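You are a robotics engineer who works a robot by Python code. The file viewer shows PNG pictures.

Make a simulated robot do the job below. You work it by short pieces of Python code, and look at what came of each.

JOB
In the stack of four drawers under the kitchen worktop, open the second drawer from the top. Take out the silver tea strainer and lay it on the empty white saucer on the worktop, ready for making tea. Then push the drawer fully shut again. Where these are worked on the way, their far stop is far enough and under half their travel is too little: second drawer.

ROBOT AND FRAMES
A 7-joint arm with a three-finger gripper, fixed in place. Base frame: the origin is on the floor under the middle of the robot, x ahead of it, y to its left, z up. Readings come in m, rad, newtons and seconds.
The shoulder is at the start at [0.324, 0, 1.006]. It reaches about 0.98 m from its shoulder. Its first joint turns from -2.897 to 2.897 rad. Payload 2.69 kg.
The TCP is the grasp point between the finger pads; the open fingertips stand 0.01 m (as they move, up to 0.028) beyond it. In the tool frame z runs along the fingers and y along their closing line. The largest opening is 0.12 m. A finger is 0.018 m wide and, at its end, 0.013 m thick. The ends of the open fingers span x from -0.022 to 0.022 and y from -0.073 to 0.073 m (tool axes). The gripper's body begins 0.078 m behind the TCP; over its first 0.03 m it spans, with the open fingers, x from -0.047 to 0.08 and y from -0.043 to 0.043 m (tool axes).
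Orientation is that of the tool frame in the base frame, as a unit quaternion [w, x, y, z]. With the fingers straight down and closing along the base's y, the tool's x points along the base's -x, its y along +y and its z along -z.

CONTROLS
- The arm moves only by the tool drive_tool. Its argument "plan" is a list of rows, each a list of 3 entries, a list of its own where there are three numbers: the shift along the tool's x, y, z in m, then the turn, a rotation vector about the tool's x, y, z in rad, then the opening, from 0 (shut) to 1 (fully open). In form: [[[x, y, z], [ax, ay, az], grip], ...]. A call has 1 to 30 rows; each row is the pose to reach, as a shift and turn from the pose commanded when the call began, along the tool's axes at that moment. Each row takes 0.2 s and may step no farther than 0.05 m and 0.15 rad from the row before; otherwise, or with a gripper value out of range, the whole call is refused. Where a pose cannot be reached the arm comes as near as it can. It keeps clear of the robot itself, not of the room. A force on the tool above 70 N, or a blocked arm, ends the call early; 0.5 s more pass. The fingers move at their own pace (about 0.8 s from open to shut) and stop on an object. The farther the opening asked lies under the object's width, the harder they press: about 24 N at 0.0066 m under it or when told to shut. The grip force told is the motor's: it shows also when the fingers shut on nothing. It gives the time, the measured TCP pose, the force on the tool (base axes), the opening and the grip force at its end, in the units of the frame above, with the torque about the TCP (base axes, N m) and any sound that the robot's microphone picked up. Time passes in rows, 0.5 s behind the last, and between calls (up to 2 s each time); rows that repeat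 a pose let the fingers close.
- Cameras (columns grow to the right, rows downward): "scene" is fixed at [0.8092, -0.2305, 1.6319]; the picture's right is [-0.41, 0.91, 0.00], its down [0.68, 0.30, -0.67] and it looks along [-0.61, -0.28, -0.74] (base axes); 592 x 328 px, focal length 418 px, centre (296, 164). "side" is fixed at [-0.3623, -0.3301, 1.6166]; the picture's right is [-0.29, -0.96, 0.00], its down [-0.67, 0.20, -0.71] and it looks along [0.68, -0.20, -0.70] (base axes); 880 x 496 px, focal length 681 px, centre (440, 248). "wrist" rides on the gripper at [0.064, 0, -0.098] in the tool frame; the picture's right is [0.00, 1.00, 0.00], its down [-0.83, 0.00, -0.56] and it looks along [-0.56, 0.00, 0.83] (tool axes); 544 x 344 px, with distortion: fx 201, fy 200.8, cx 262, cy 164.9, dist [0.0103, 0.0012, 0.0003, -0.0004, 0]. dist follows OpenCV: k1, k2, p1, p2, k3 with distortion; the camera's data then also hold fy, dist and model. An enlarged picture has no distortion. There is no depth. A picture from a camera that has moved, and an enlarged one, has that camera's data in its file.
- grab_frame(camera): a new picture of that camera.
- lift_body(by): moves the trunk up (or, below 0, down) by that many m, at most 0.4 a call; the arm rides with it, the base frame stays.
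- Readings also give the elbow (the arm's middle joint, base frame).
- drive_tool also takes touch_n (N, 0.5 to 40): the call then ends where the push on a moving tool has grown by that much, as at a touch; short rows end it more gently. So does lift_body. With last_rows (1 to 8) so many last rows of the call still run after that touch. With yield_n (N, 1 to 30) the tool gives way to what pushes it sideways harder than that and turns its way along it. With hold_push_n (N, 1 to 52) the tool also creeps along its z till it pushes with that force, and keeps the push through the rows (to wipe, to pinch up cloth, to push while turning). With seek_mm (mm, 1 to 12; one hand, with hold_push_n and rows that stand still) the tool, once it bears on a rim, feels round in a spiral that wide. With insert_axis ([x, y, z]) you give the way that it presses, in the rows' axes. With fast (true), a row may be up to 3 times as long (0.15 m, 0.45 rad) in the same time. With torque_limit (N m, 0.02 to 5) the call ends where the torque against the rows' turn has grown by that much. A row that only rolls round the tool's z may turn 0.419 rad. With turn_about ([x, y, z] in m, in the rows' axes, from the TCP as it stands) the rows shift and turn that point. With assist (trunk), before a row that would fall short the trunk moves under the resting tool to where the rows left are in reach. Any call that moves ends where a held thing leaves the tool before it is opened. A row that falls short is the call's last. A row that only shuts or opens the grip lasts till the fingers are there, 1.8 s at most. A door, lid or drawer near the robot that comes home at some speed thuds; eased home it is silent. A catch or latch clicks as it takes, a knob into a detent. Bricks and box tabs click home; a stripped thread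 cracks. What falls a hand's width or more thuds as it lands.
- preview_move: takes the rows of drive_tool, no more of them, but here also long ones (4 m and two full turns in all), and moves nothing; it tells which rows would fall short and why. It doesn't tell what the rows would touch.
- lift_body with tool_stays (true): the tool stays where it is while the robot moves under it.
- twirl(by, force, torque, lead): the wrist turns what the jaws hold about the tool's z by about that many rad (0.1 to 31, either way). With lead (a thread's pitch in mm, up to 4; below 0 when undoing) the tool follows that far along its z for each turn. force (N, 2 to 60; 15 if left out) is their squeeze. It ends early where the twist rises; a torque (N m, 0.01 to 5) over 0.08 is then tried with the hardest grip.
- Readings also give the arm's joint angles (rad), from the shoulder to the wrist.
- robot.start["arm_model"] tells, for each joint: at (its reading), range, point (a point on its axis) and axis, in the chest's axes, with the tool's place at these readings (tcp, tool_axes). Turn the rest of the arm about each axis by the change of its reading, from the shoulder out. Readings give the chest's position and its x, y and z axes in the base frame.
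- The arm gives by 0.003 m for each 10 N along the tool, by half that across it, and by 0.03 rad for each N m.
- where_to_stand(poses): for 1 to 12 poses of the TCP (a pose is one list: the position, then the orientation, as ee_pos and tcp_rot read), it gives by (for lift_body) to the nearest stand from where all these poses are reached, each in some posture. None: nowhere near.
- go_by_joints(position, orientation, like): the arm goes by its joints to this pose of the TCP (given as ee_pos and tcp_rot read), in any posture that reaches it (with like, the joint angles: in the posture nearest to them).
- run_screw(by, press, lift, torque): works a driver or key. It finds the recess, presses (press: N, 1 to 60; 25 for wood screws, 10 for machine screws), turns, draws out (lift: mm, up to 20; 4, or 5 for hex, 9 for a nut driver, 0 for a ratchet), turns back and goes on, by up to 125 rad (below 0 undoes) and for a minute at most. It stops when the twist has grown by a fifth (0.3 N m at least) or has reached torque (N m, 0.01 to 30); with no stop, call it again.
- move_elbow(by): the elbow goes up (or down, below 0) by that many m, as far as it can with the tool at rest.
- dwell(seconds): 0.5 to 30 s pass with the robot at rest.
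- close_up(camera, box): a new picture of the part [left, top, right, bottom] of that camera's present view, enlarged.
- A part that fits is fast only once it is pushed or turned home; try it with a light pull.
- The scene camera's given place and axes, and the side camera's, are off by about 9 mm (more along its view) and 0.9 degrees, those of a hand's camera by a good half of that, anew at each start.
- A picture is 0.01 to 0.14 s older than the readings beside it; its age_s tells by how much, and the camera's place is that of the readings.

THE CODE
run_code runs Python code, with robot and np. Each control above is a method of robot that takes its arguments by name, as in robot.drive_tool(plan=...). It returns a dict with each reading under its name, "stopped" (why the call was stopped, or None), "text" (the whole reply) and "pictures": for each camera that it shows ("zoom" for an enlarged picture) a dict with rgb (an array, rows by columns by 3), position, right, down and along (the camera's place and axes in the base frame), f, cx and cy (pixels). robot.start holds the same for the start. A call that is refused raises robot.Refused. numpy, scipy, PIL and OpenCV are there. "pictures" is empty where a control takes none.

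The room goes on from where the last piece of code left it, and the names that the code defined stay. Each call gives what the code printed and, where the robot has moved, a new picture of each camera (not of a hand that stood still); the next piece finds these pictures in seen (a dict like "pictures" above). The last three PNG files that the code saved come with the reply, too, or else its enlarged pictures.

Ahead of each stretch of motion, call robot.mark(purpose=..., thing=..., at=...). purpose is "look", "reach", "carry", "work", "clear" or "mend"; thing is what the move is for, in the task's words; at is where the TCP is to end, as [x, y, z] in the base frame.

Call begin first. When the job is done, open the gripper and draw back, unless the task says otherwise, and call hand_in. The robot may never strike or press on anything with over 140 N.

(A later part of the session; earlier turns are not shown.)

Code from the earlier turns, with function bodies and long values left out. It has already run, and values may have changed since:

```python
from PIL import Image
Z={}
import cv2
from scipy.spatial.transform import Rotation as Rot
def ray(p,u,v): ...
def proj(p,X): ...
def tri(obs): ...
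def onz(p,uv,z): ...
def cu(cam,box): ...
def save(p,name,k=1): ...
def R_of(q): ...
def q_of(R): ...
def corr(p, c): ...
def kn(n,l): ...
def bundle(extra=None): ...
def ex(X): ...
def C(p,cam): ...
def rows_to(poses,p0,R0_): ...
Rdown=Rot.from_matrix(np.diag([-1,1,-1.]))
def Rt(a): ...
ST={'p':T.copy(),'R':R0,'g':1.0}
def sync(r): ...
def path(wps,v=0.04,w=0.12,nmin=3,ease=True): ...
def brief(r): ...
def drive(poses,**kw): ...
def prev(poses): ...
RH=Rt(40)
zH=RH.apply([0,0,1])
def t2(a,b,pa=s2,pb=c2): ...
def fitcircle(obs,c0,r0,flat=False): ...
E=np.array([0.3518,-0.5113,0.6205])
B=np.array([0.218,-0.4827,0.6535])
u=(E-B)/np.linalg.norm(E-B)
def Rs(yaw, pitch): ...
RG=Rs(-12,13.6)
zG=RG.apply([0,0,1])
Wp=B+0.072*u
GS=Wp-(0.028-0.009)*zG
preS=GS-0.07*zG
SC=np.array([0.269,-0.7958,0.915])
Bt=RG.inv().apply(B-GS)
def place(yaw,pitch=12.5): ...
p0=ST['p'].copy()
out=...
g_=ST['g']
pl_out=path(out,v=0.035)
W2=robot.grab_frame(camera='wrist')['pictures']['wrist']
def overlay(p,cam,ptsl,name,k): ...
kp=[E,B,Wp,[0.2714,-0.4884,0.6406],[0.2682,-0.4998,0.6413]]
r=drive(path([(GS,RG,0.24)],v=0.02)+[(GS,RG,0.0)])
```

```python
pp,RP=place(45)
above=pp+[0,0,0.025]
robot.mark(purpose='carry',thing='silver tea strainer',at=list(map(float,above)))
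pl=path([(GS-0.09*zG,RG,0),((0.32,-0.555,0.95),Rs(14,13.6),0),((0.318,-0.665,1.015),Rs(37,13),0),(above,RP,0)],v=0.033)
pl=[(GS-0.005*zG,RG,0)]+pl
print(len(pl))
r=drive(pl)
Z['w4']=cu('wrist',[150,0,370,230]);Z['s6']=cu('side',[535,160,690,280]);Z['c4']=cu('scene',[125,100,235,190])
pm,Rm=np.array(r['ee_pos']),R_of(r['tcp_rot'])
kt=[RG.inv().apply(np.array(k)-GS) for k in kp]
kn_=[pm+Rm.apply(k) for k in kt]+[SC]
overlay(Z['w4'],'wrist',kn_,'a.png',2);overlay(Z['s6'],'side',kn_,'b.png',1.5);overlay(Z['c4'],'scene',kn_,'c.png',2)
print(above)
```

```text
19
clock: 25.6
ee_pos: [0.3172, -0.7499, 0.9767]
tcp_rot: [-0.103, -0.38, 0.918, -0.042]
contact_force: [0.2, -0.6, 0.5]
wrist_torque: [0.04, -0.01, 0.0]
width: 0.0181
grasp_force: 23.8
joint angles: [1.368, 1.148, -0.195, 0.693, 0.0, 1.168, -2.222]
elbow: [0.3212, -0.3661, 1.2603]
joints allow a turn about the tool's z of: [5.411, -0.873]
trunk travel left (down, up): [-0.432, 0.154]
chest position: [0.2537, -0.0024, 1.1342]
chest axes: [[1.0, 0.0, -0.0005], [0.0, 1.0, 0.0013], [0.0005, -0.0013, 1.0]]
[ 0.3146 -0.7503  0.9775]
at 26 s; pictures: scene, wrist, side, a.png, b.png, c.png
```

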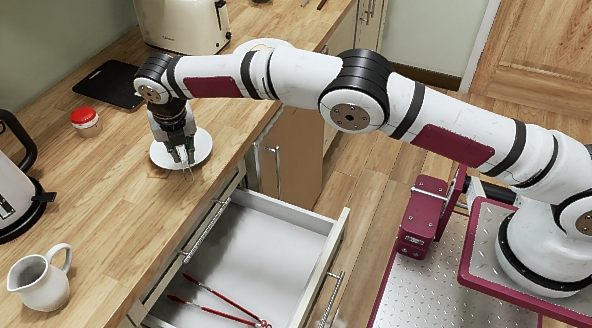

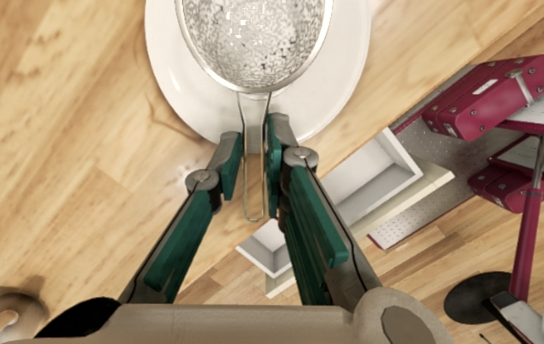

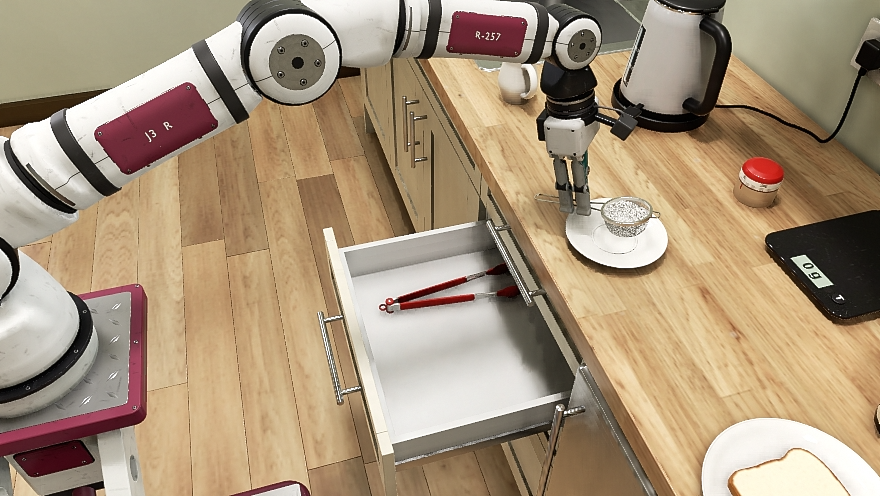

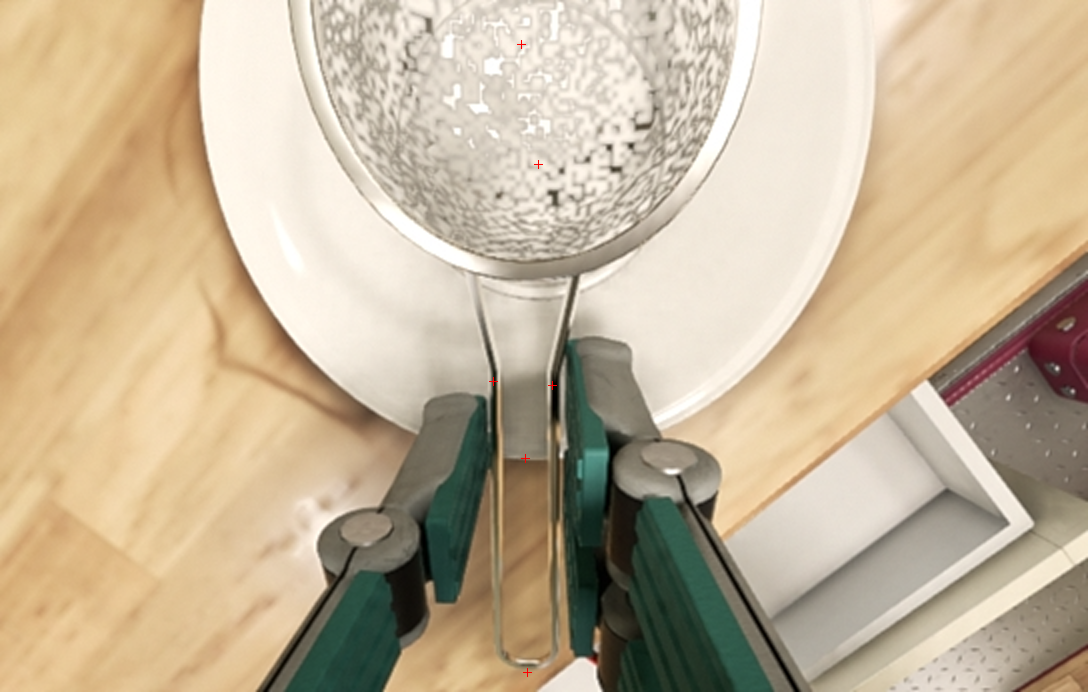

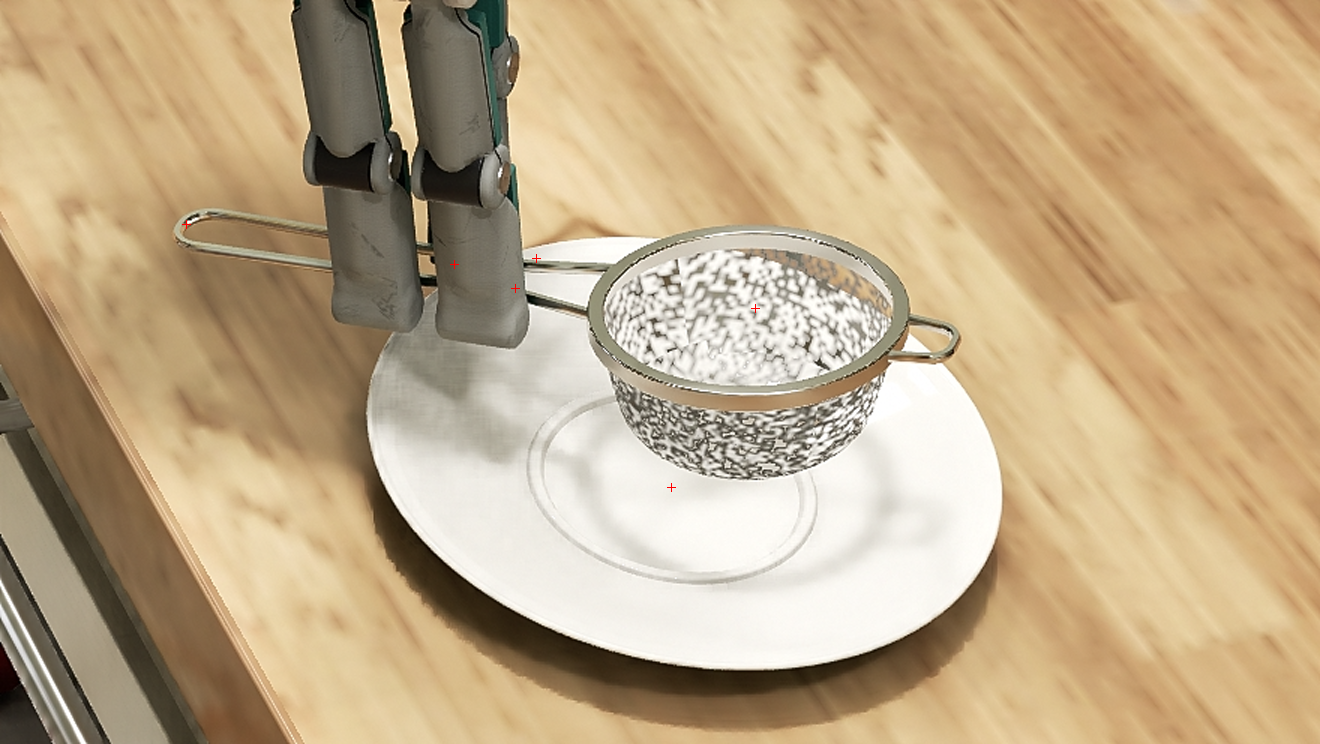

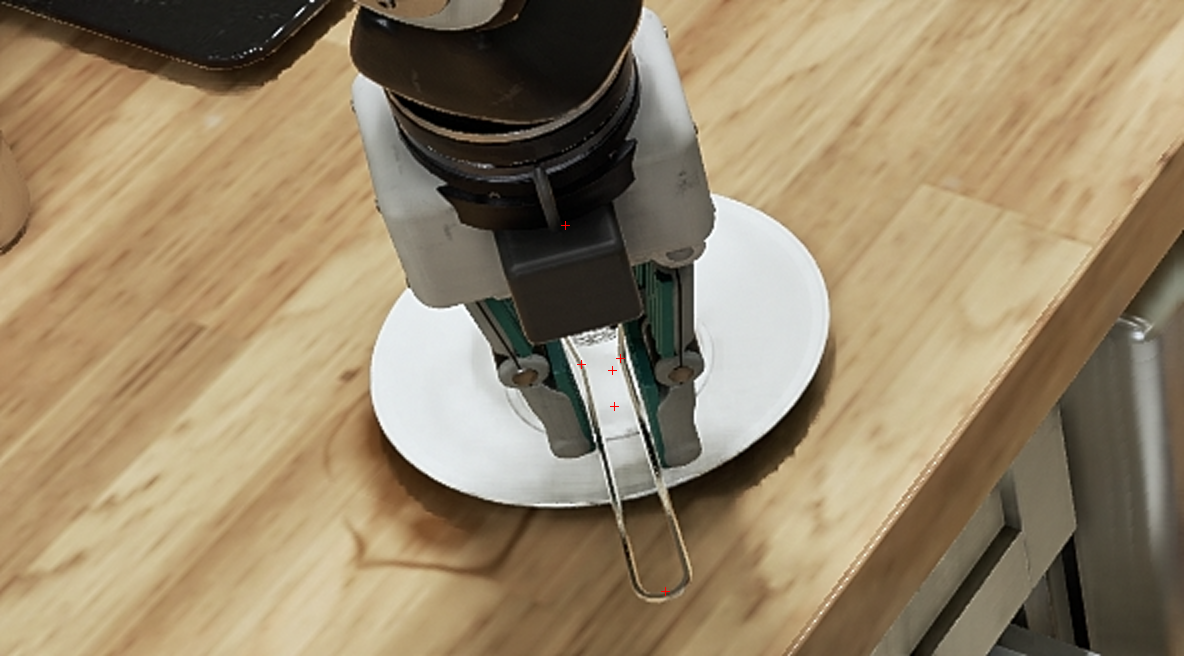

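```python
s6=C(Z['s6'],'side')
Bn=pm+Rm.apply(Bt)
im=cv2.resize(Z['s6']['rgb'],None,fx=1.5,fy=1.5,interpolation=cv2.INTER_CUBIC)
for d,rb,col in[(0,.036,(255,0,0)),(.030,.022,(0,0,255))]:
    for a in np.linspace(0,6.28,40):
        uv=proj(s6,Bn+Rm.apply([rb*np.cos(a),rb*np.sin(a),d]))*1.5;cv2.circle(im,(int(uv[0]),int(uv[1])),2,col,-1)
for l in[(.022,.022,.028),(-.022,.022,.028),(.022,.009,.028),(-.022,.009,.028)]:
    uv=proj(s6,pm+Rm.apply(l))*1.5;cv2.circle(im,(int(uv[0]),int(uv[1])),3,(0,200,0),-1)
Image.fromarray(im).save('a.png')
def place2(yaw,pitch,dl):
    R=Rs(yaw,pitch);h=np.array([np.cos(np.radians(yaw)),np.sin(np.radians(yaw)),0]);t=np.radians(pitch)
    return SC+dl*h+[0,0,0.030*np.cos(t)+0.022*np.sin(t)]-R.apply(Bt),R
for a in[(45,4,-.01),(50,4,-.01),(50,3,-.01),(53,2.5,-.01),(55,2,-.01)]:
    p_,R_=place2(*a);print(a,p_,p_+R_.apply([-.01,.015,.028]));prev([(p_,R_,0)])
```

```text
(45, 4, -0.01) [ 0.3137 -0.7512  0.9604] [ 0.3088 -0.7349  0.9318]
every row is in reach
(50, 4, -0.01) [ 0.3097 -0.7475  0.9604] [ 0.3033 -0.7317  0.9318]
every row is in reach
(50, 3, -0.01) [ 0.3095 -0.7477  0.9614] [ 0.3035 -0.7315  0.9329]
every row is in reach
(53, 2.5, -0.01) [ 0.3068 -0.7457  0.9618] [ 0.3001 -0.7297  0.9334]
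every row is in reach
(55, 2, -0.01) [ 0.305  -0.7445  0.9623] [ 0.2979 -0.7286  0.9339]
every row is in reach
at 26 s; pictures: scene, wrist, side, a.png
```

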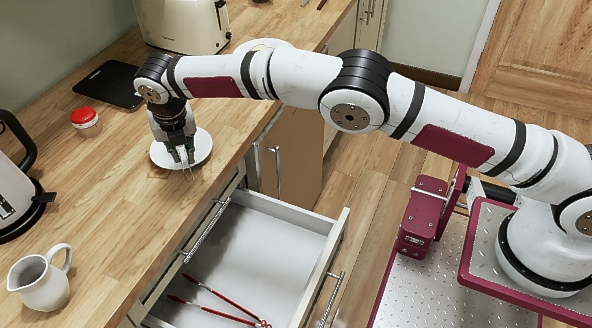

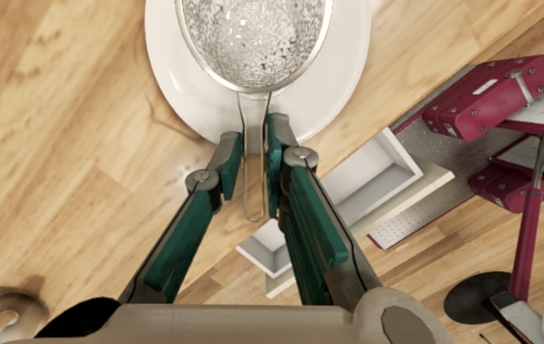

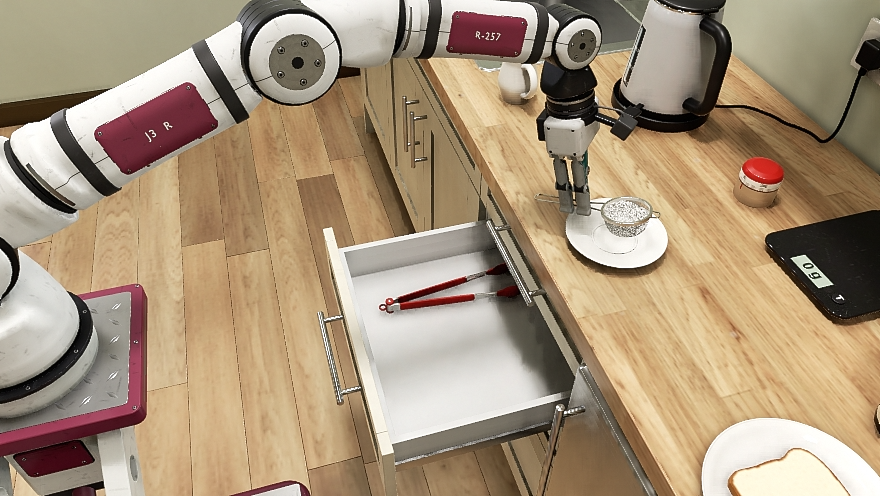

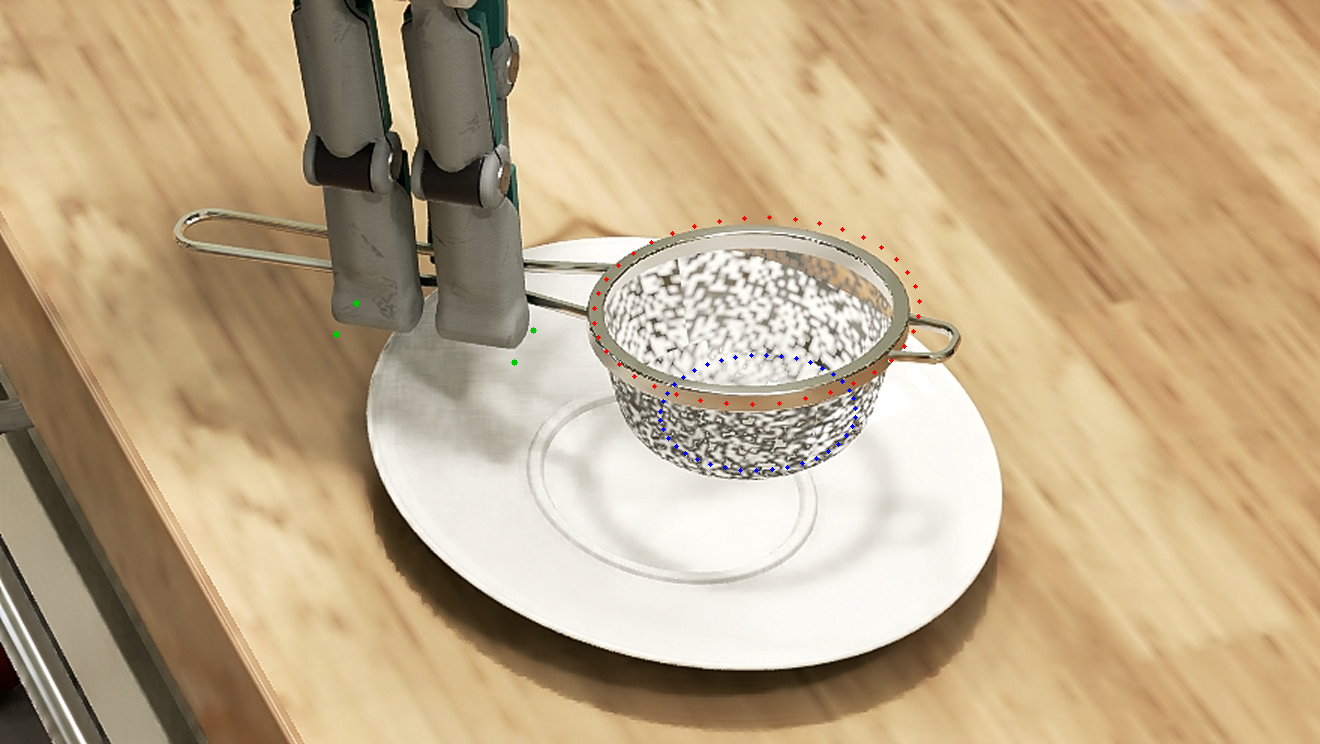

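```python
pp,RP=place2(47,4,-0.009)
off=np.array(r['ee_pos'])-ST['p'];print(off)
tgt=pp-off*[1,1,1]+[0,0,0.0005]
robot.mark(purpose='carry',thing='silver tea strainer',at=list(map(float,pp)))
pl=path([(tgt+[0,0,0.007],RP,0)],v=0.004,w=0.04,ease=False)+[(tgt+[0,0,d],RP,0) for d in (.005,.003,.0015,0)]
r=drive(pl,touch_n=2)
Z['s7']=cu('side',[535,170,680,280]);Z['c5']=cu('scene',[135,110,225,190])
save(Z['s7'],'a.png',1.5);save(Z['c5'],'b.png',2);print(pp)
```

```text
[ 0.0026  0.0004 -0.0008]
clock: 27.4
ee_pos: [0.3121, -0.7504, 0.9659]
tcp_rot: [-0.036, -0.399, 0.916, -0.015]
contact_force: [-0.1, 0.2, -0.2]
wrist_torque: [0.01, -0.01, 0.01]
width: 0.0181
grasp_force: 24.2
joint angles: [1.454, 1.311, -0.12, 0.361, 0.061, 1.419, -2.313]
elbow: [0.2922, -0.3866, 1.2016]
joints allow a turn about the tool's z of: [5.411, -0.698]
trunk travel left (down, up): [-0.432, 0.154]
chest position: [0.2537, -0.0024, 1.1342]
chest axes: [[1.0, 0.0, -0.0005], [0.0, 1.0, 0.0013], [0.0005, -0.0013, 1.0]]
stopped in row 7: the force on the tool changed by as much as was asked; the commanded pose now lies on the row's line, as far along as the tool got
[ 0.3128 -0.7489  0.9604]
at 27 s; pictures: scene, wrist, side, a.png, b.png
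```

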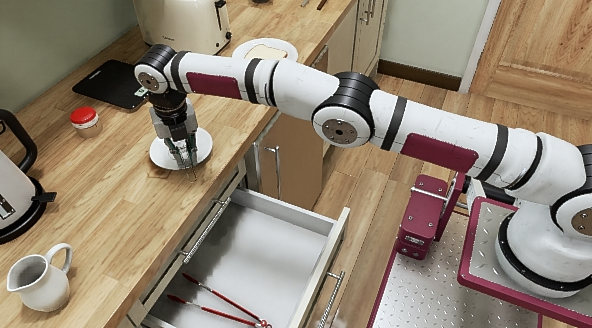

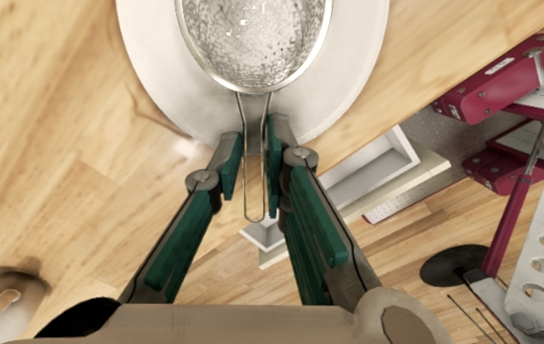

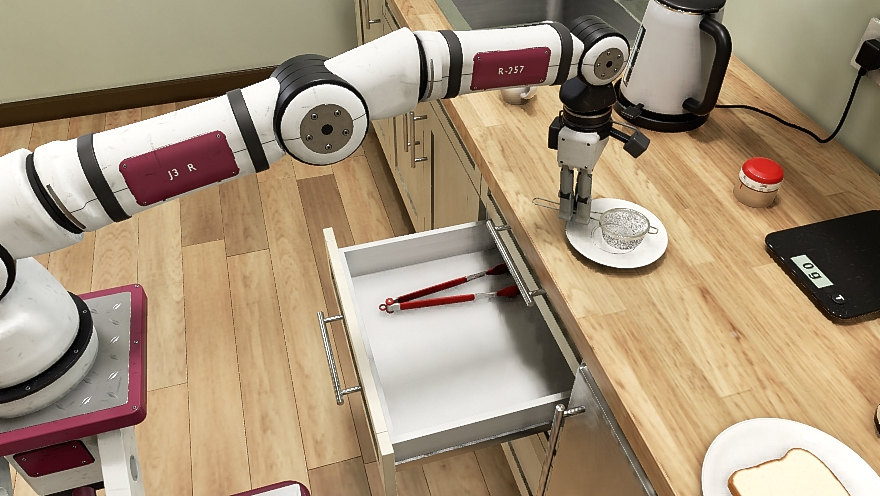

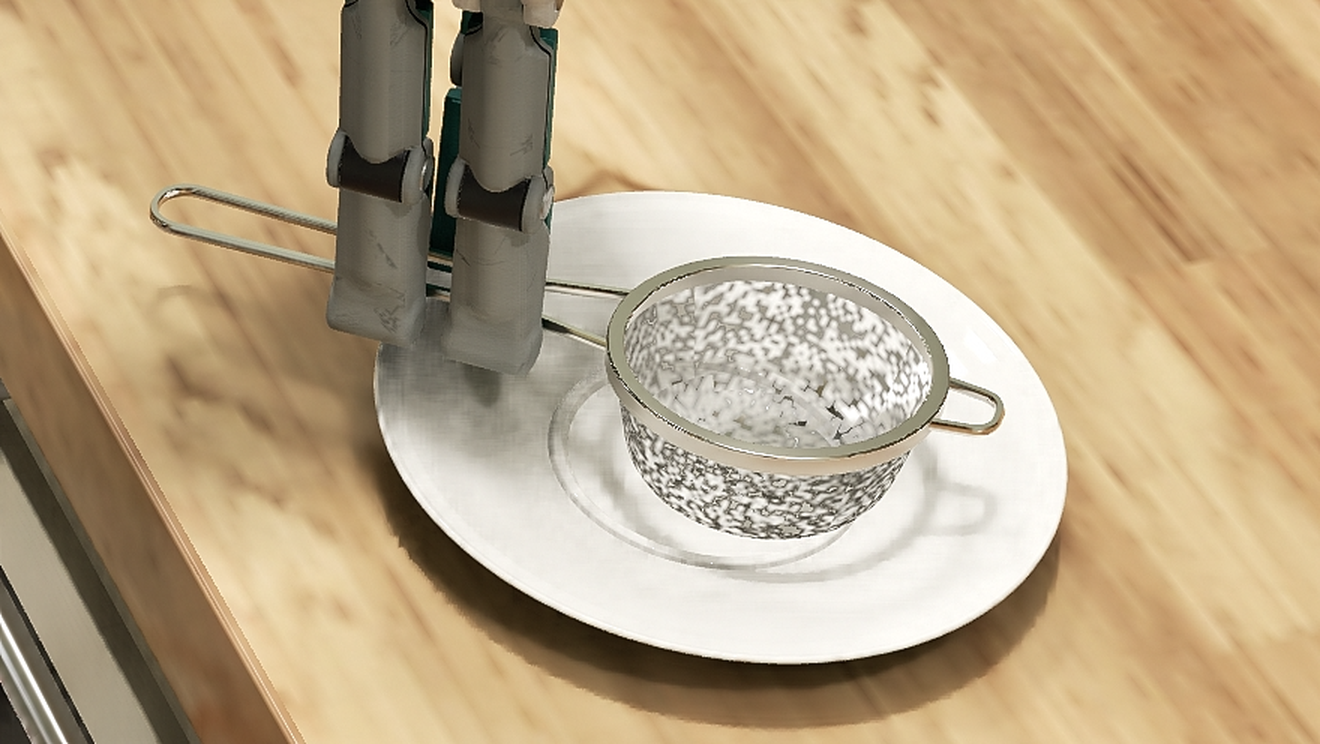

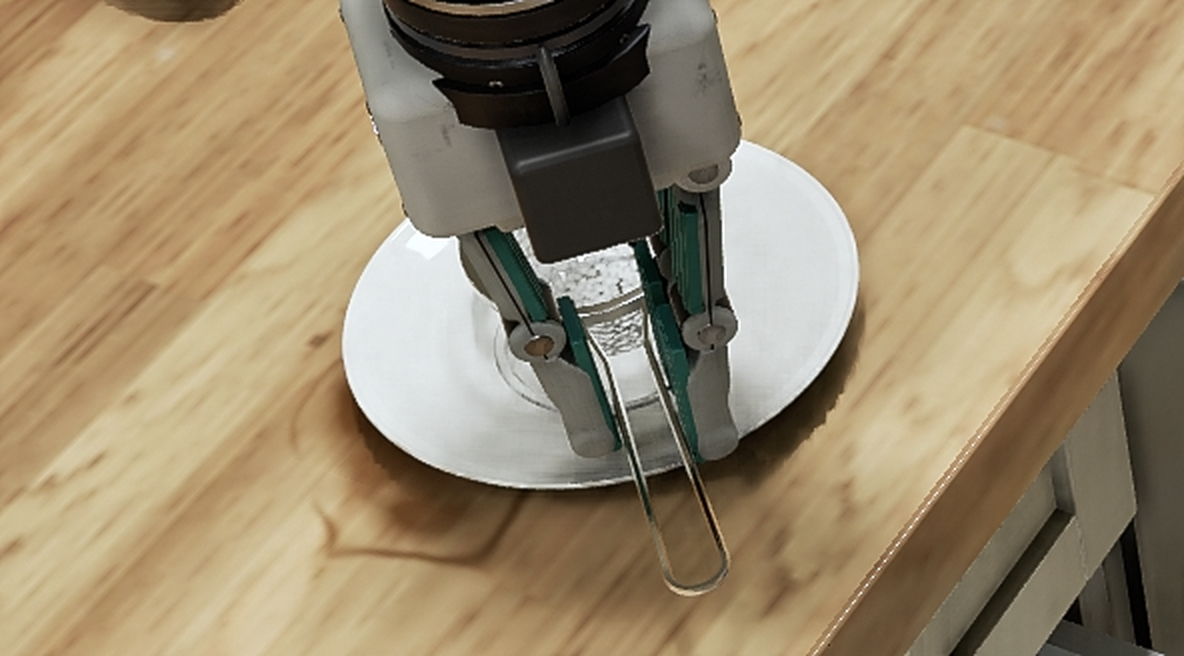

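```python
p1,R1=ST['p'].copy(),ST['R']
up=np.array([0.335,-0.655,1.02])
robot.mark(purpose='clear',thing='silver tea strainer',at=list(map(float,up)))
ST['g']=0.3
pl=[(p1-[0,0,.001],R1,0.2),(p1-[0,0,.001],R1,0.3)]+path([(p1+[0.005,0.008,0.03],Rs(47,8),0.3),(up,Rs(35,8),0.28)],v=0.025)
r=drive(pl)
Z['s8']=cu('side',[535,170,680,280]);Z['c6']=cu('scene',[135,110,225,190])
save(Z['s8'],'a.png',1.5);save(Z['c6'],'b.png',2)
```

```text
clock: 29.9
ee_pos: [0.3353, -0.6543, 1.0209]
tcp_rot: [-0.067, -0.3, 0.951, -0.021]
contact_force: [-0.5, 0.5, -0.5]
wrist_torque: [-0.01, -0.01, 0.0]
width: 0.0328
grasp_force: 0.0
joint angles: [1.292, 0.831, -0.202, 1.204, 0.03, 1.051, -2.049]
elbow: [0.3322, -0.3038, 1.3706]
joints allow a turn about the tool's z of: [5.585, -1.396]
trunk travel left (down, up): [-0.432, 0.154]
chest position: [0.2537, -0.0021, 1.1342]
chest axes: [[1.0, 0.0, -0.0006], [0.0, 1.0, 0.0011], [0.0006, -0.0011, 1.0]]
at 30 s; pictures: scene, wrist, side, a.png, b.png
```

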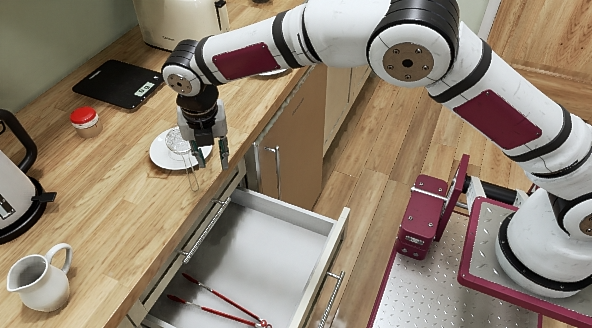

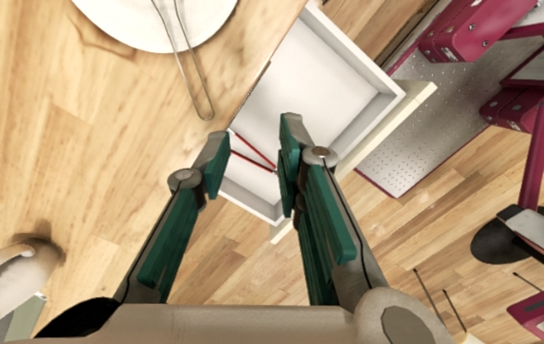

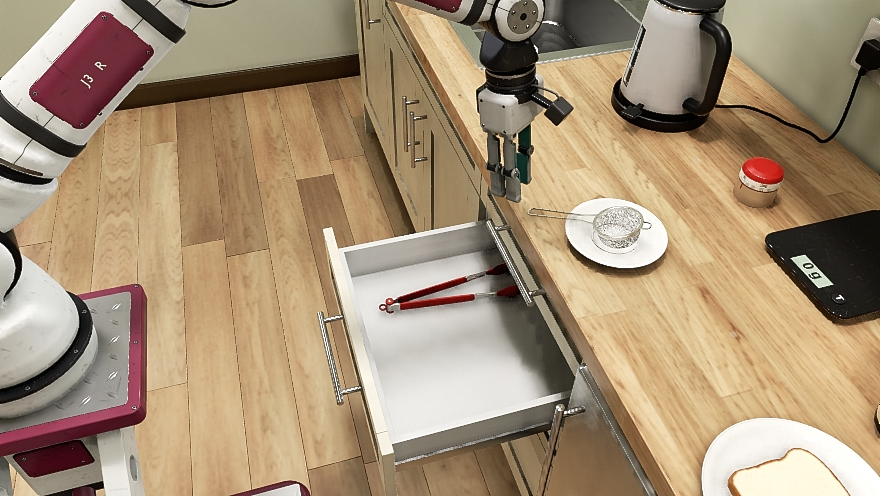

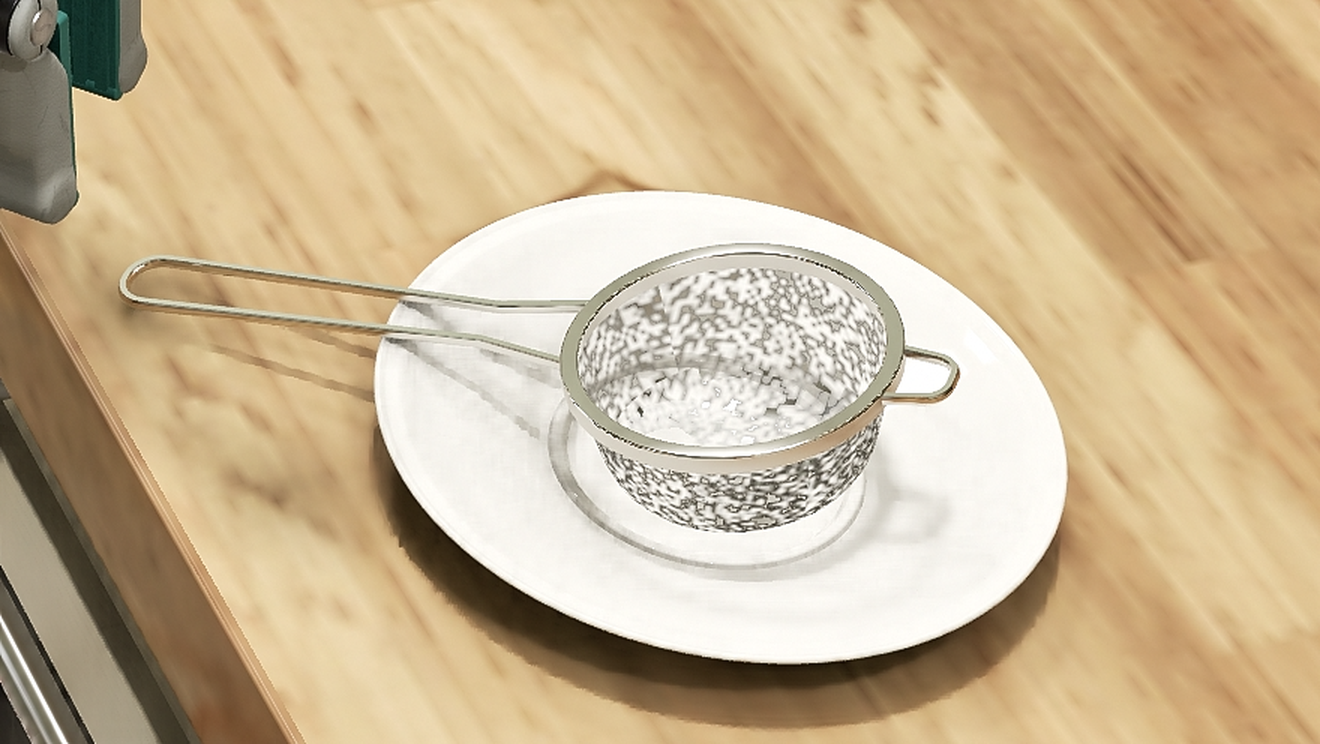

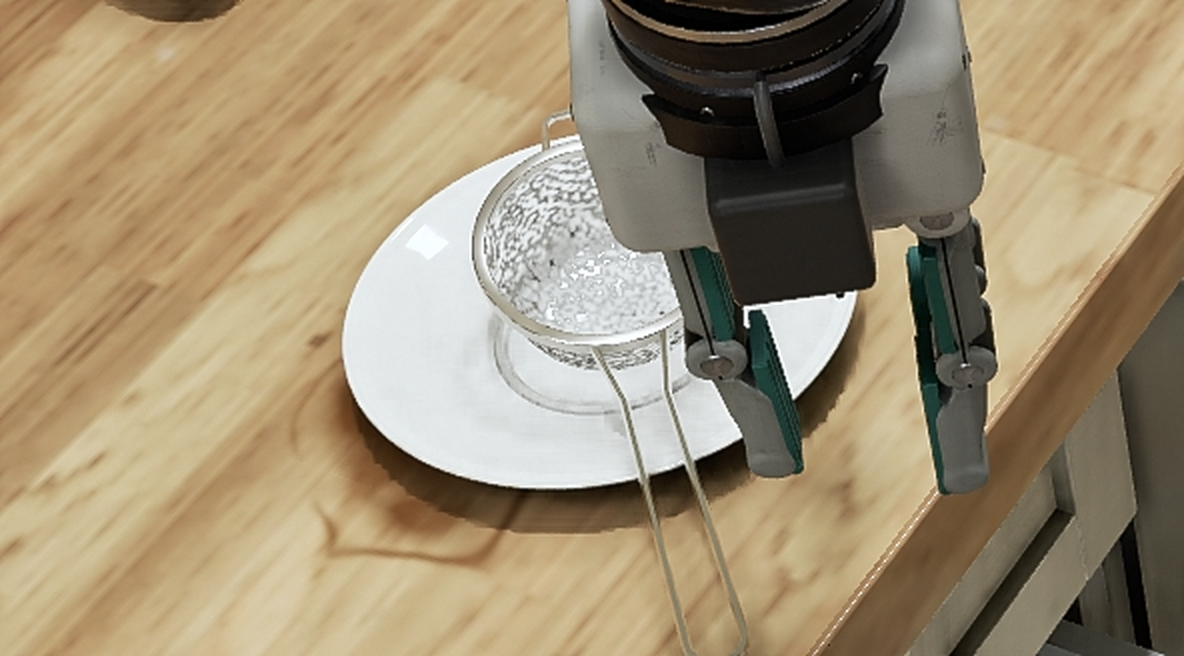

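```python
G2=np.array([0.375,-0.353,0.6612])
robot.mark(purpose='reach',thing='second drawer handle',at=list(map(float,G2)))
pre2=G2+[0,0.019,0.036]
pl=path([((0.36,-0.43,0.875),Rot.from_euler('z',10,degrees=True)*Rt(5),0.27),((0.373,-0.335,0.77),Rt(16),0.26),(pre2,Rt(29),0.26)],v=0.038)
r=drive(pl)
off=np.array(r['ee_pos'])-ST['p'];print('off',off)
Z['w5']=robot.grab_frame(camera='wrist')['pictures']['wrist']
overlay(Z['w5'],'wrist',[[x,-0.678+0.319,0.655] for x in np.linspace(.3,.4745,8)],'a.png',2)
```

```text
clock: 33.4
ee_pos: [0.3746, -0.3332, 0.6988]
tcp_rot: [0.0, 0.001, 0.968, -0.251]
contact_force: [-1.0, -0.8, 0.0]
wrist_torque: [-0.06, 0.02, 0.02]
width: 0.0328
grasp_force: 0.1
joint angles: [1.239, 1.239, 0.147, 2.416, 0.356, -1.031, -1.491]
elbow: [0.3796, -0.3594, 1.2278]
joints allow a turn about the tool's z of: [5.934, -3.665]
trunk travel left (down, up): [-0.432, 0.154]
chest position: [0.2542, -0.0011, 1.1326]
chest axes: [[1.0, 0.0, -0.0006], [0.0, 1.0, 0.0007], [0.0006, -0.0007, 1.0]]
off [-0.0004  0.0008  0.0016]
at 33 s; pictures: scene, wrist, side, a.png
```

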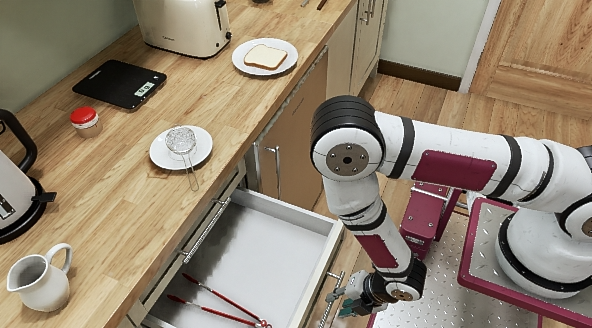

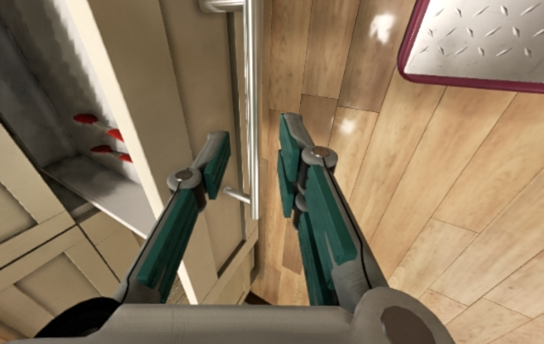

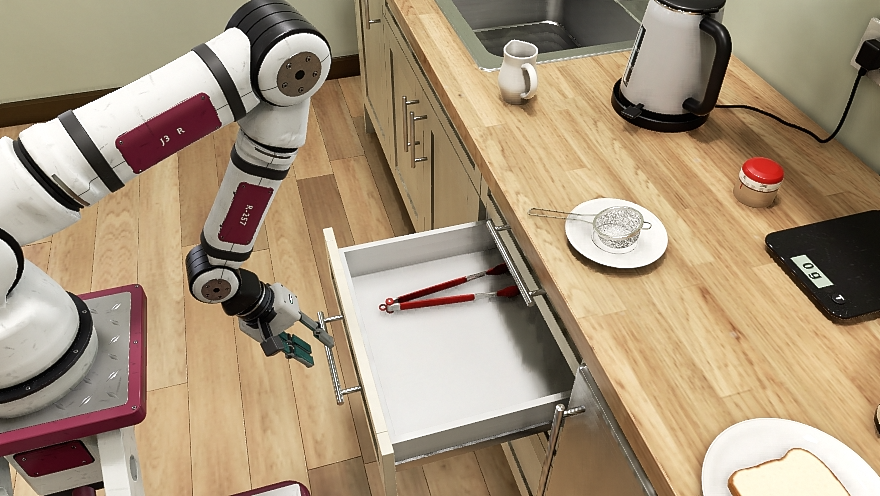

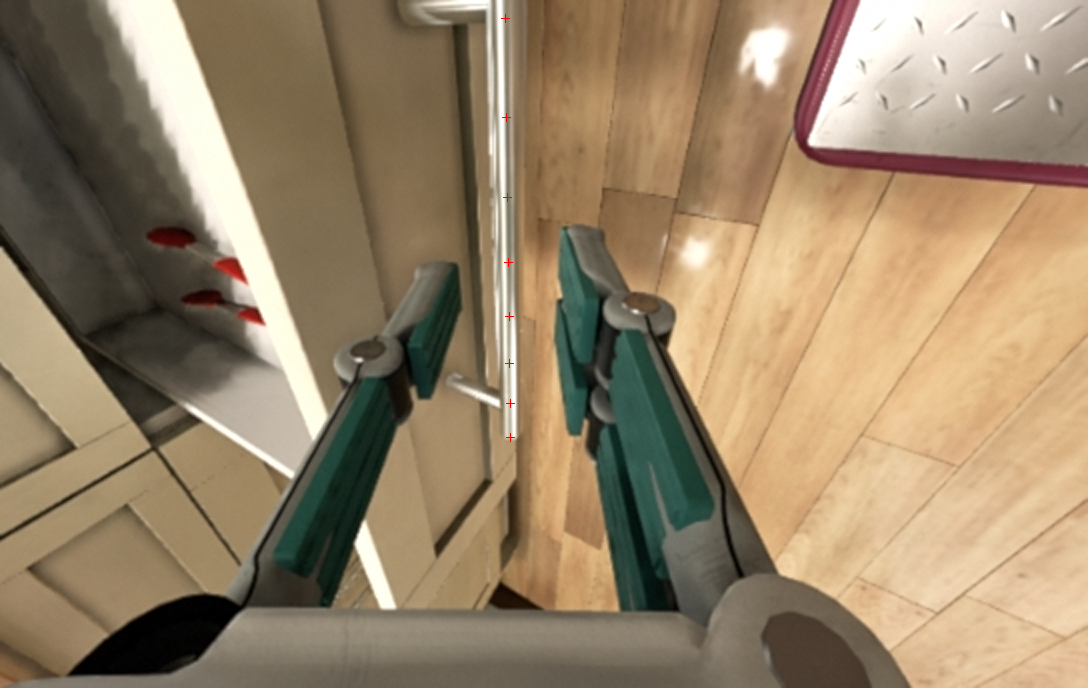

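```python
Gc=G2-off*0.5
pl=path([(Gc,RH,0.22)],v=0.02,w=0.08)+[(Gc,RH,0.0)]
r=drive(pl)
if not r['stopped'] and 0.008<r['width']<0.015:
    home=np.array([0.375,-0.6732,Gc[2]])
    robot.mark(purpose='work',thing='second drawer',at=list(map(float,home)))
    r=drive(path([(home+[0,0.015,0],RH,0)],v=0.022))
    if not r['stopped']:
        r=drive(path([(home+[0,-0.008,0],RH,0)],v=0.003,ease=False),touch_n=12)
```

```text
clock: 35.2
ee_pos: [0.3761, -0.3508, 0.6619]
tcp_rot: [0.0, 0.0, 0.939, -0.343]
contact_force: [-0.6, 1.3, -0.1]
wrist_torque: [-0.02, 0.05, -0.01]
width: 0.0116
grasp_force: 23.9
joint angles: [1.185, 1.433, 0.12, 2.302, 0.363, -1.292, -1.438]
elbow: [0.4046, -0.3609, 1.152]
joints allow a turn about the tool's z of: [5.76, -3.491]
trunk travel left (down, up): [-0.432, 0.154]
chest position: [0.2531, 0.0006, 1.1344]
chest axes: [[1.0, 0.0, -0.0007], [0.0, 1.0, 0.0007], [0.0007, -0.0007, 1.0]]
clock: 38.9
ee_pos: [0.3757, -0.6576, 0.6619]
tcp_rot: [0.0, 0.0, 0.941, -0.339]
contact_force: [3.1, 2.0, 3.4]
wrist_torque: [0.07, 0.14, -0.14]
width: 0.0116
grasp_force: 23.9
joint angles: [1.297, 1.386, -0.049, 1.492, 0.316, -0.429, -1.623]
elbow: [0.3575, -0.3772, 1.1692]
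joints allow a turn about the tool's z of: [6.283, -3.665]
trunk travel left (down, up): [-0.432, 0.154]
chest position: [0.2527, 0.0003, 1.1348]
chest axes: [[1.0, 0.0, -0.0006], [0.0, 1.0, 0.001], [0.0006, -0.001, 1.0]]
clock: 41.0
ee_pos: [0.3771, -0.6719, 0.6621]
tcp_rot: [0.0, 0.0, 0.94, -0.342]
contact_force: [0.9, 3.6, 4.4]
wrist_torque: [0.02, -0.04, 0.13]
width: 0.0116
grasp_force: 23.8
joint angles: [1.306, 1.4, -0.047, 1.436, 0.335, -0.391, -1.653]
elbow: [0.3556, -0.3818, 1.1654]
joints allow a turn about the tool's z of: [6.283, -3.665]
trunk travel left (down, up): [-0.432, 0.154]
chest position: [0.2531, 0.0002, 1.1343]
chest axes: [[1.0, -0.0001, -0.0006], [0.0001, 1.0, 0.0009], [0.0006, -0.0009, 1.0]]
heard: click
stopped in row 8: the force on the tool changed by as much as was asked; the commanded pose now lies on the row's line, as far along as the tool got
at 41 s; pictures: scene, wrist, side
```

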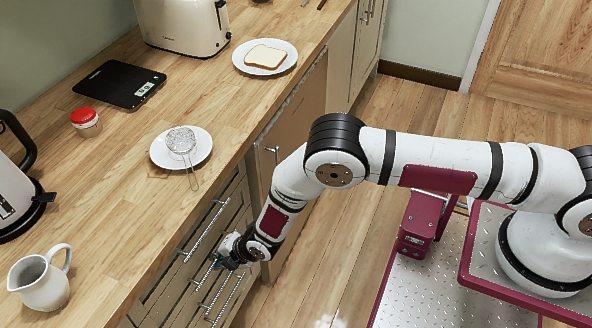

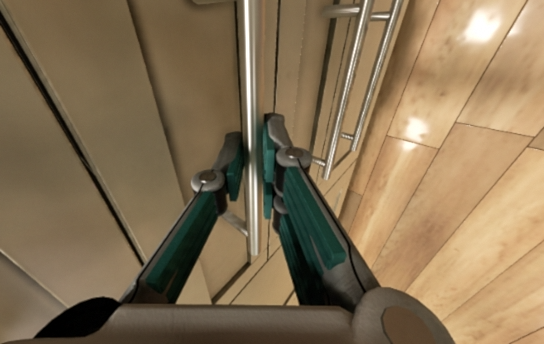

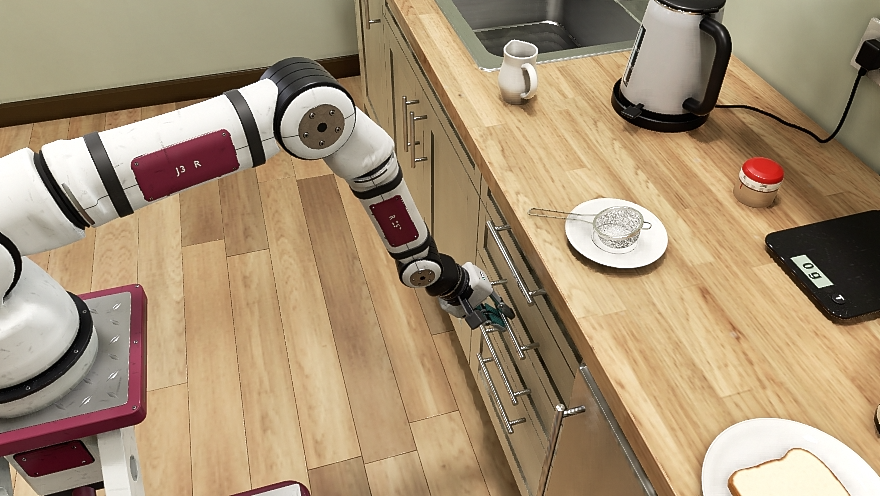

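```python
def cmp():
    n=cu('side',[470,265,560,365])
    a=cv2.cvtColor(Z['side_h']['rgb'],cv2.COLOR_RGB2GRAY);b=cv2.cvtColor(n['rgb'],cv2.COLOR_RGB2GRAY)
    for nm,(x0,y0,x1,y1) in dict(h2=(445,385,570,480),h1=(495,120,590,212)).items():
        m=cv2.matchTemplate(b[y0-12:y1+12,x0-20:x1+20],a[y0:y1,x0:x1],cv2.TM_CCOEFF_NORMED)
        _,v,_,l=cv2.minMaxLoc(m);print(nm,l[0]-20,l[1]-12,round(v,3),'mm/px',round(1200/n['f'],2))
    return n
n=cmp()
```

```text
h2 0 0 0.967 mm/px 0.36
h1 0 0 0.973 mm/px 0.36
at 41 s; pictures: 080_zoom.png
```

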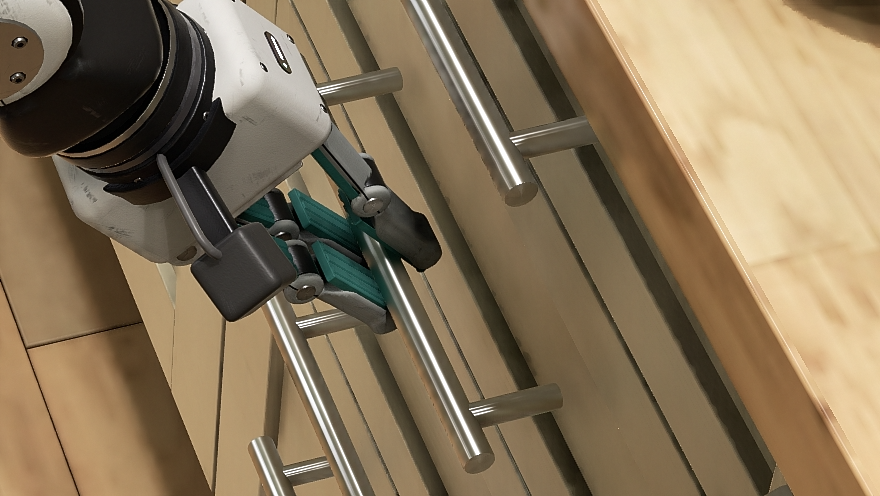

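```python
p2=ST['p'].copy();end=np.array([0.375,-0.53,0.83])
robot.mark(purpose='clear',thing='second drawer',at=list(map(float,end)))
ST['g']=0.23
r=drive([(p2,ST['R'],0.23)]+path([(p2-0.055*zH,RH,0.26),(end,RH,1.0)],v=0.03))
n=cmp()
Z['s9']=cu('side',[515,170,680,280]);Z['c7']=cu('scene',[135,110,225,200])
```

```text
clock: 44.4
ee_pos: [0.3732, -0.5307, 0.8283]
tcp_rot: [0.001, 0.0, 0.94, -0.342]
contact_force: [-0.1, -0.4, -0.3]
wrist_torque: [0.0, 0.0, 0.01]
width: 0.12
grasp_force: 0.0
joint angles: [1.255, 0.885, -0.012, 2.166, 0.333, -0.611, -1.6]
elbow: [0.3542, -0.3118, 1.3537]
joints allow a turn about the tool's z of: [6.283, -3.665]
trunk travel left (down, up): [-0.432, 0.154]
chest position: [0.2526, 0.0004, 1.1349]
chest axes: [[1.0, 0.0, -0.0006], [0.0, 1.0, 0.0009], [0.0006, -0.0009, 1.0]]
h2 0 0 0.995 mm/px 0.36
h1 0 0 0.994 mm/px 0.36
at 44 s; pictures: scene, wrist, side, 082_zoom.png, 083_zoom.png, 084_zoom.png
```

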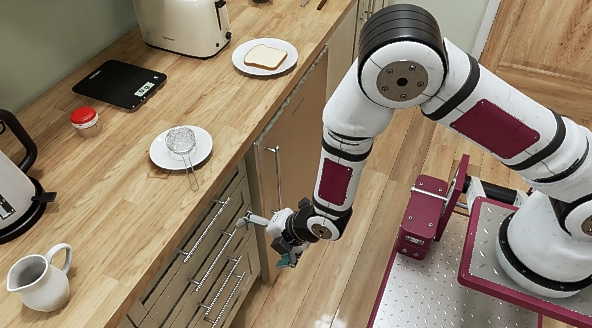

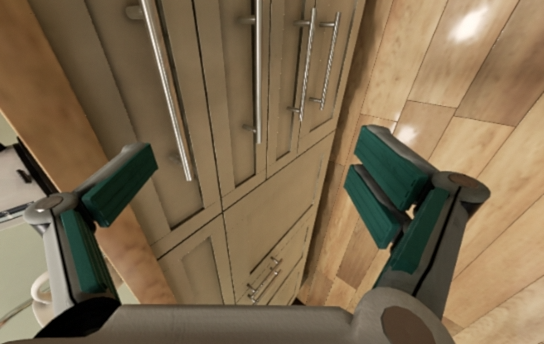

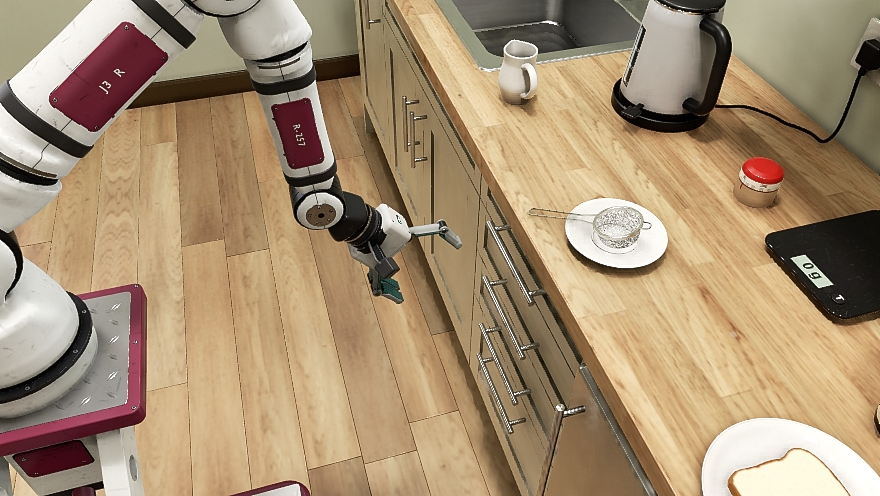

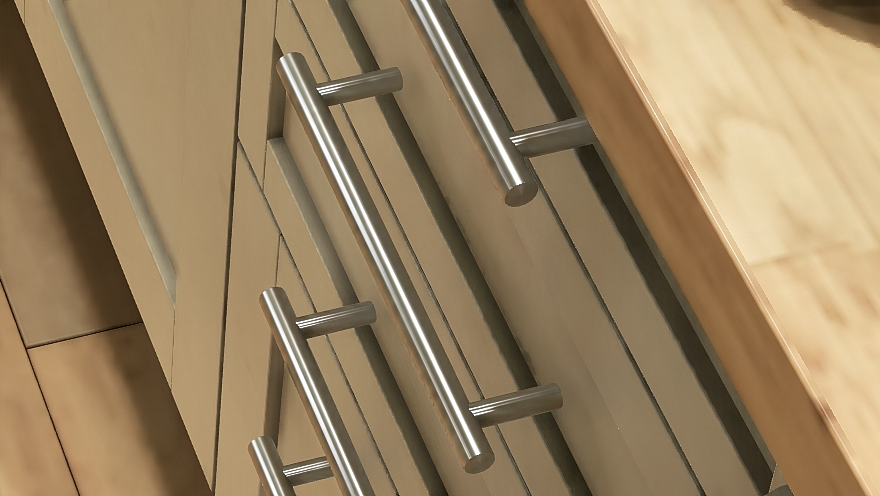

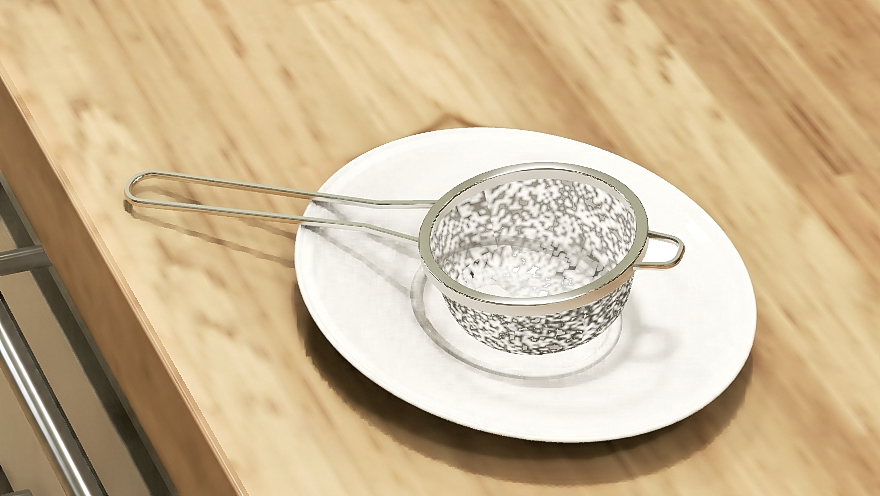

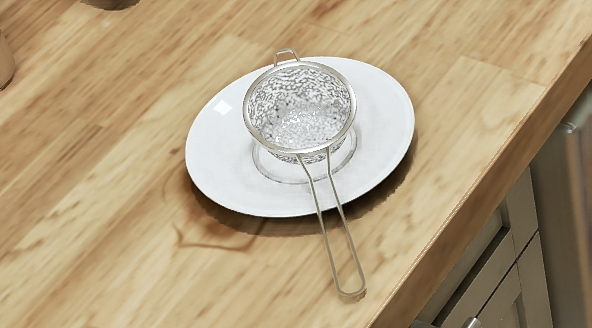

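Request:
hand_in()

```text
Handed in.
```

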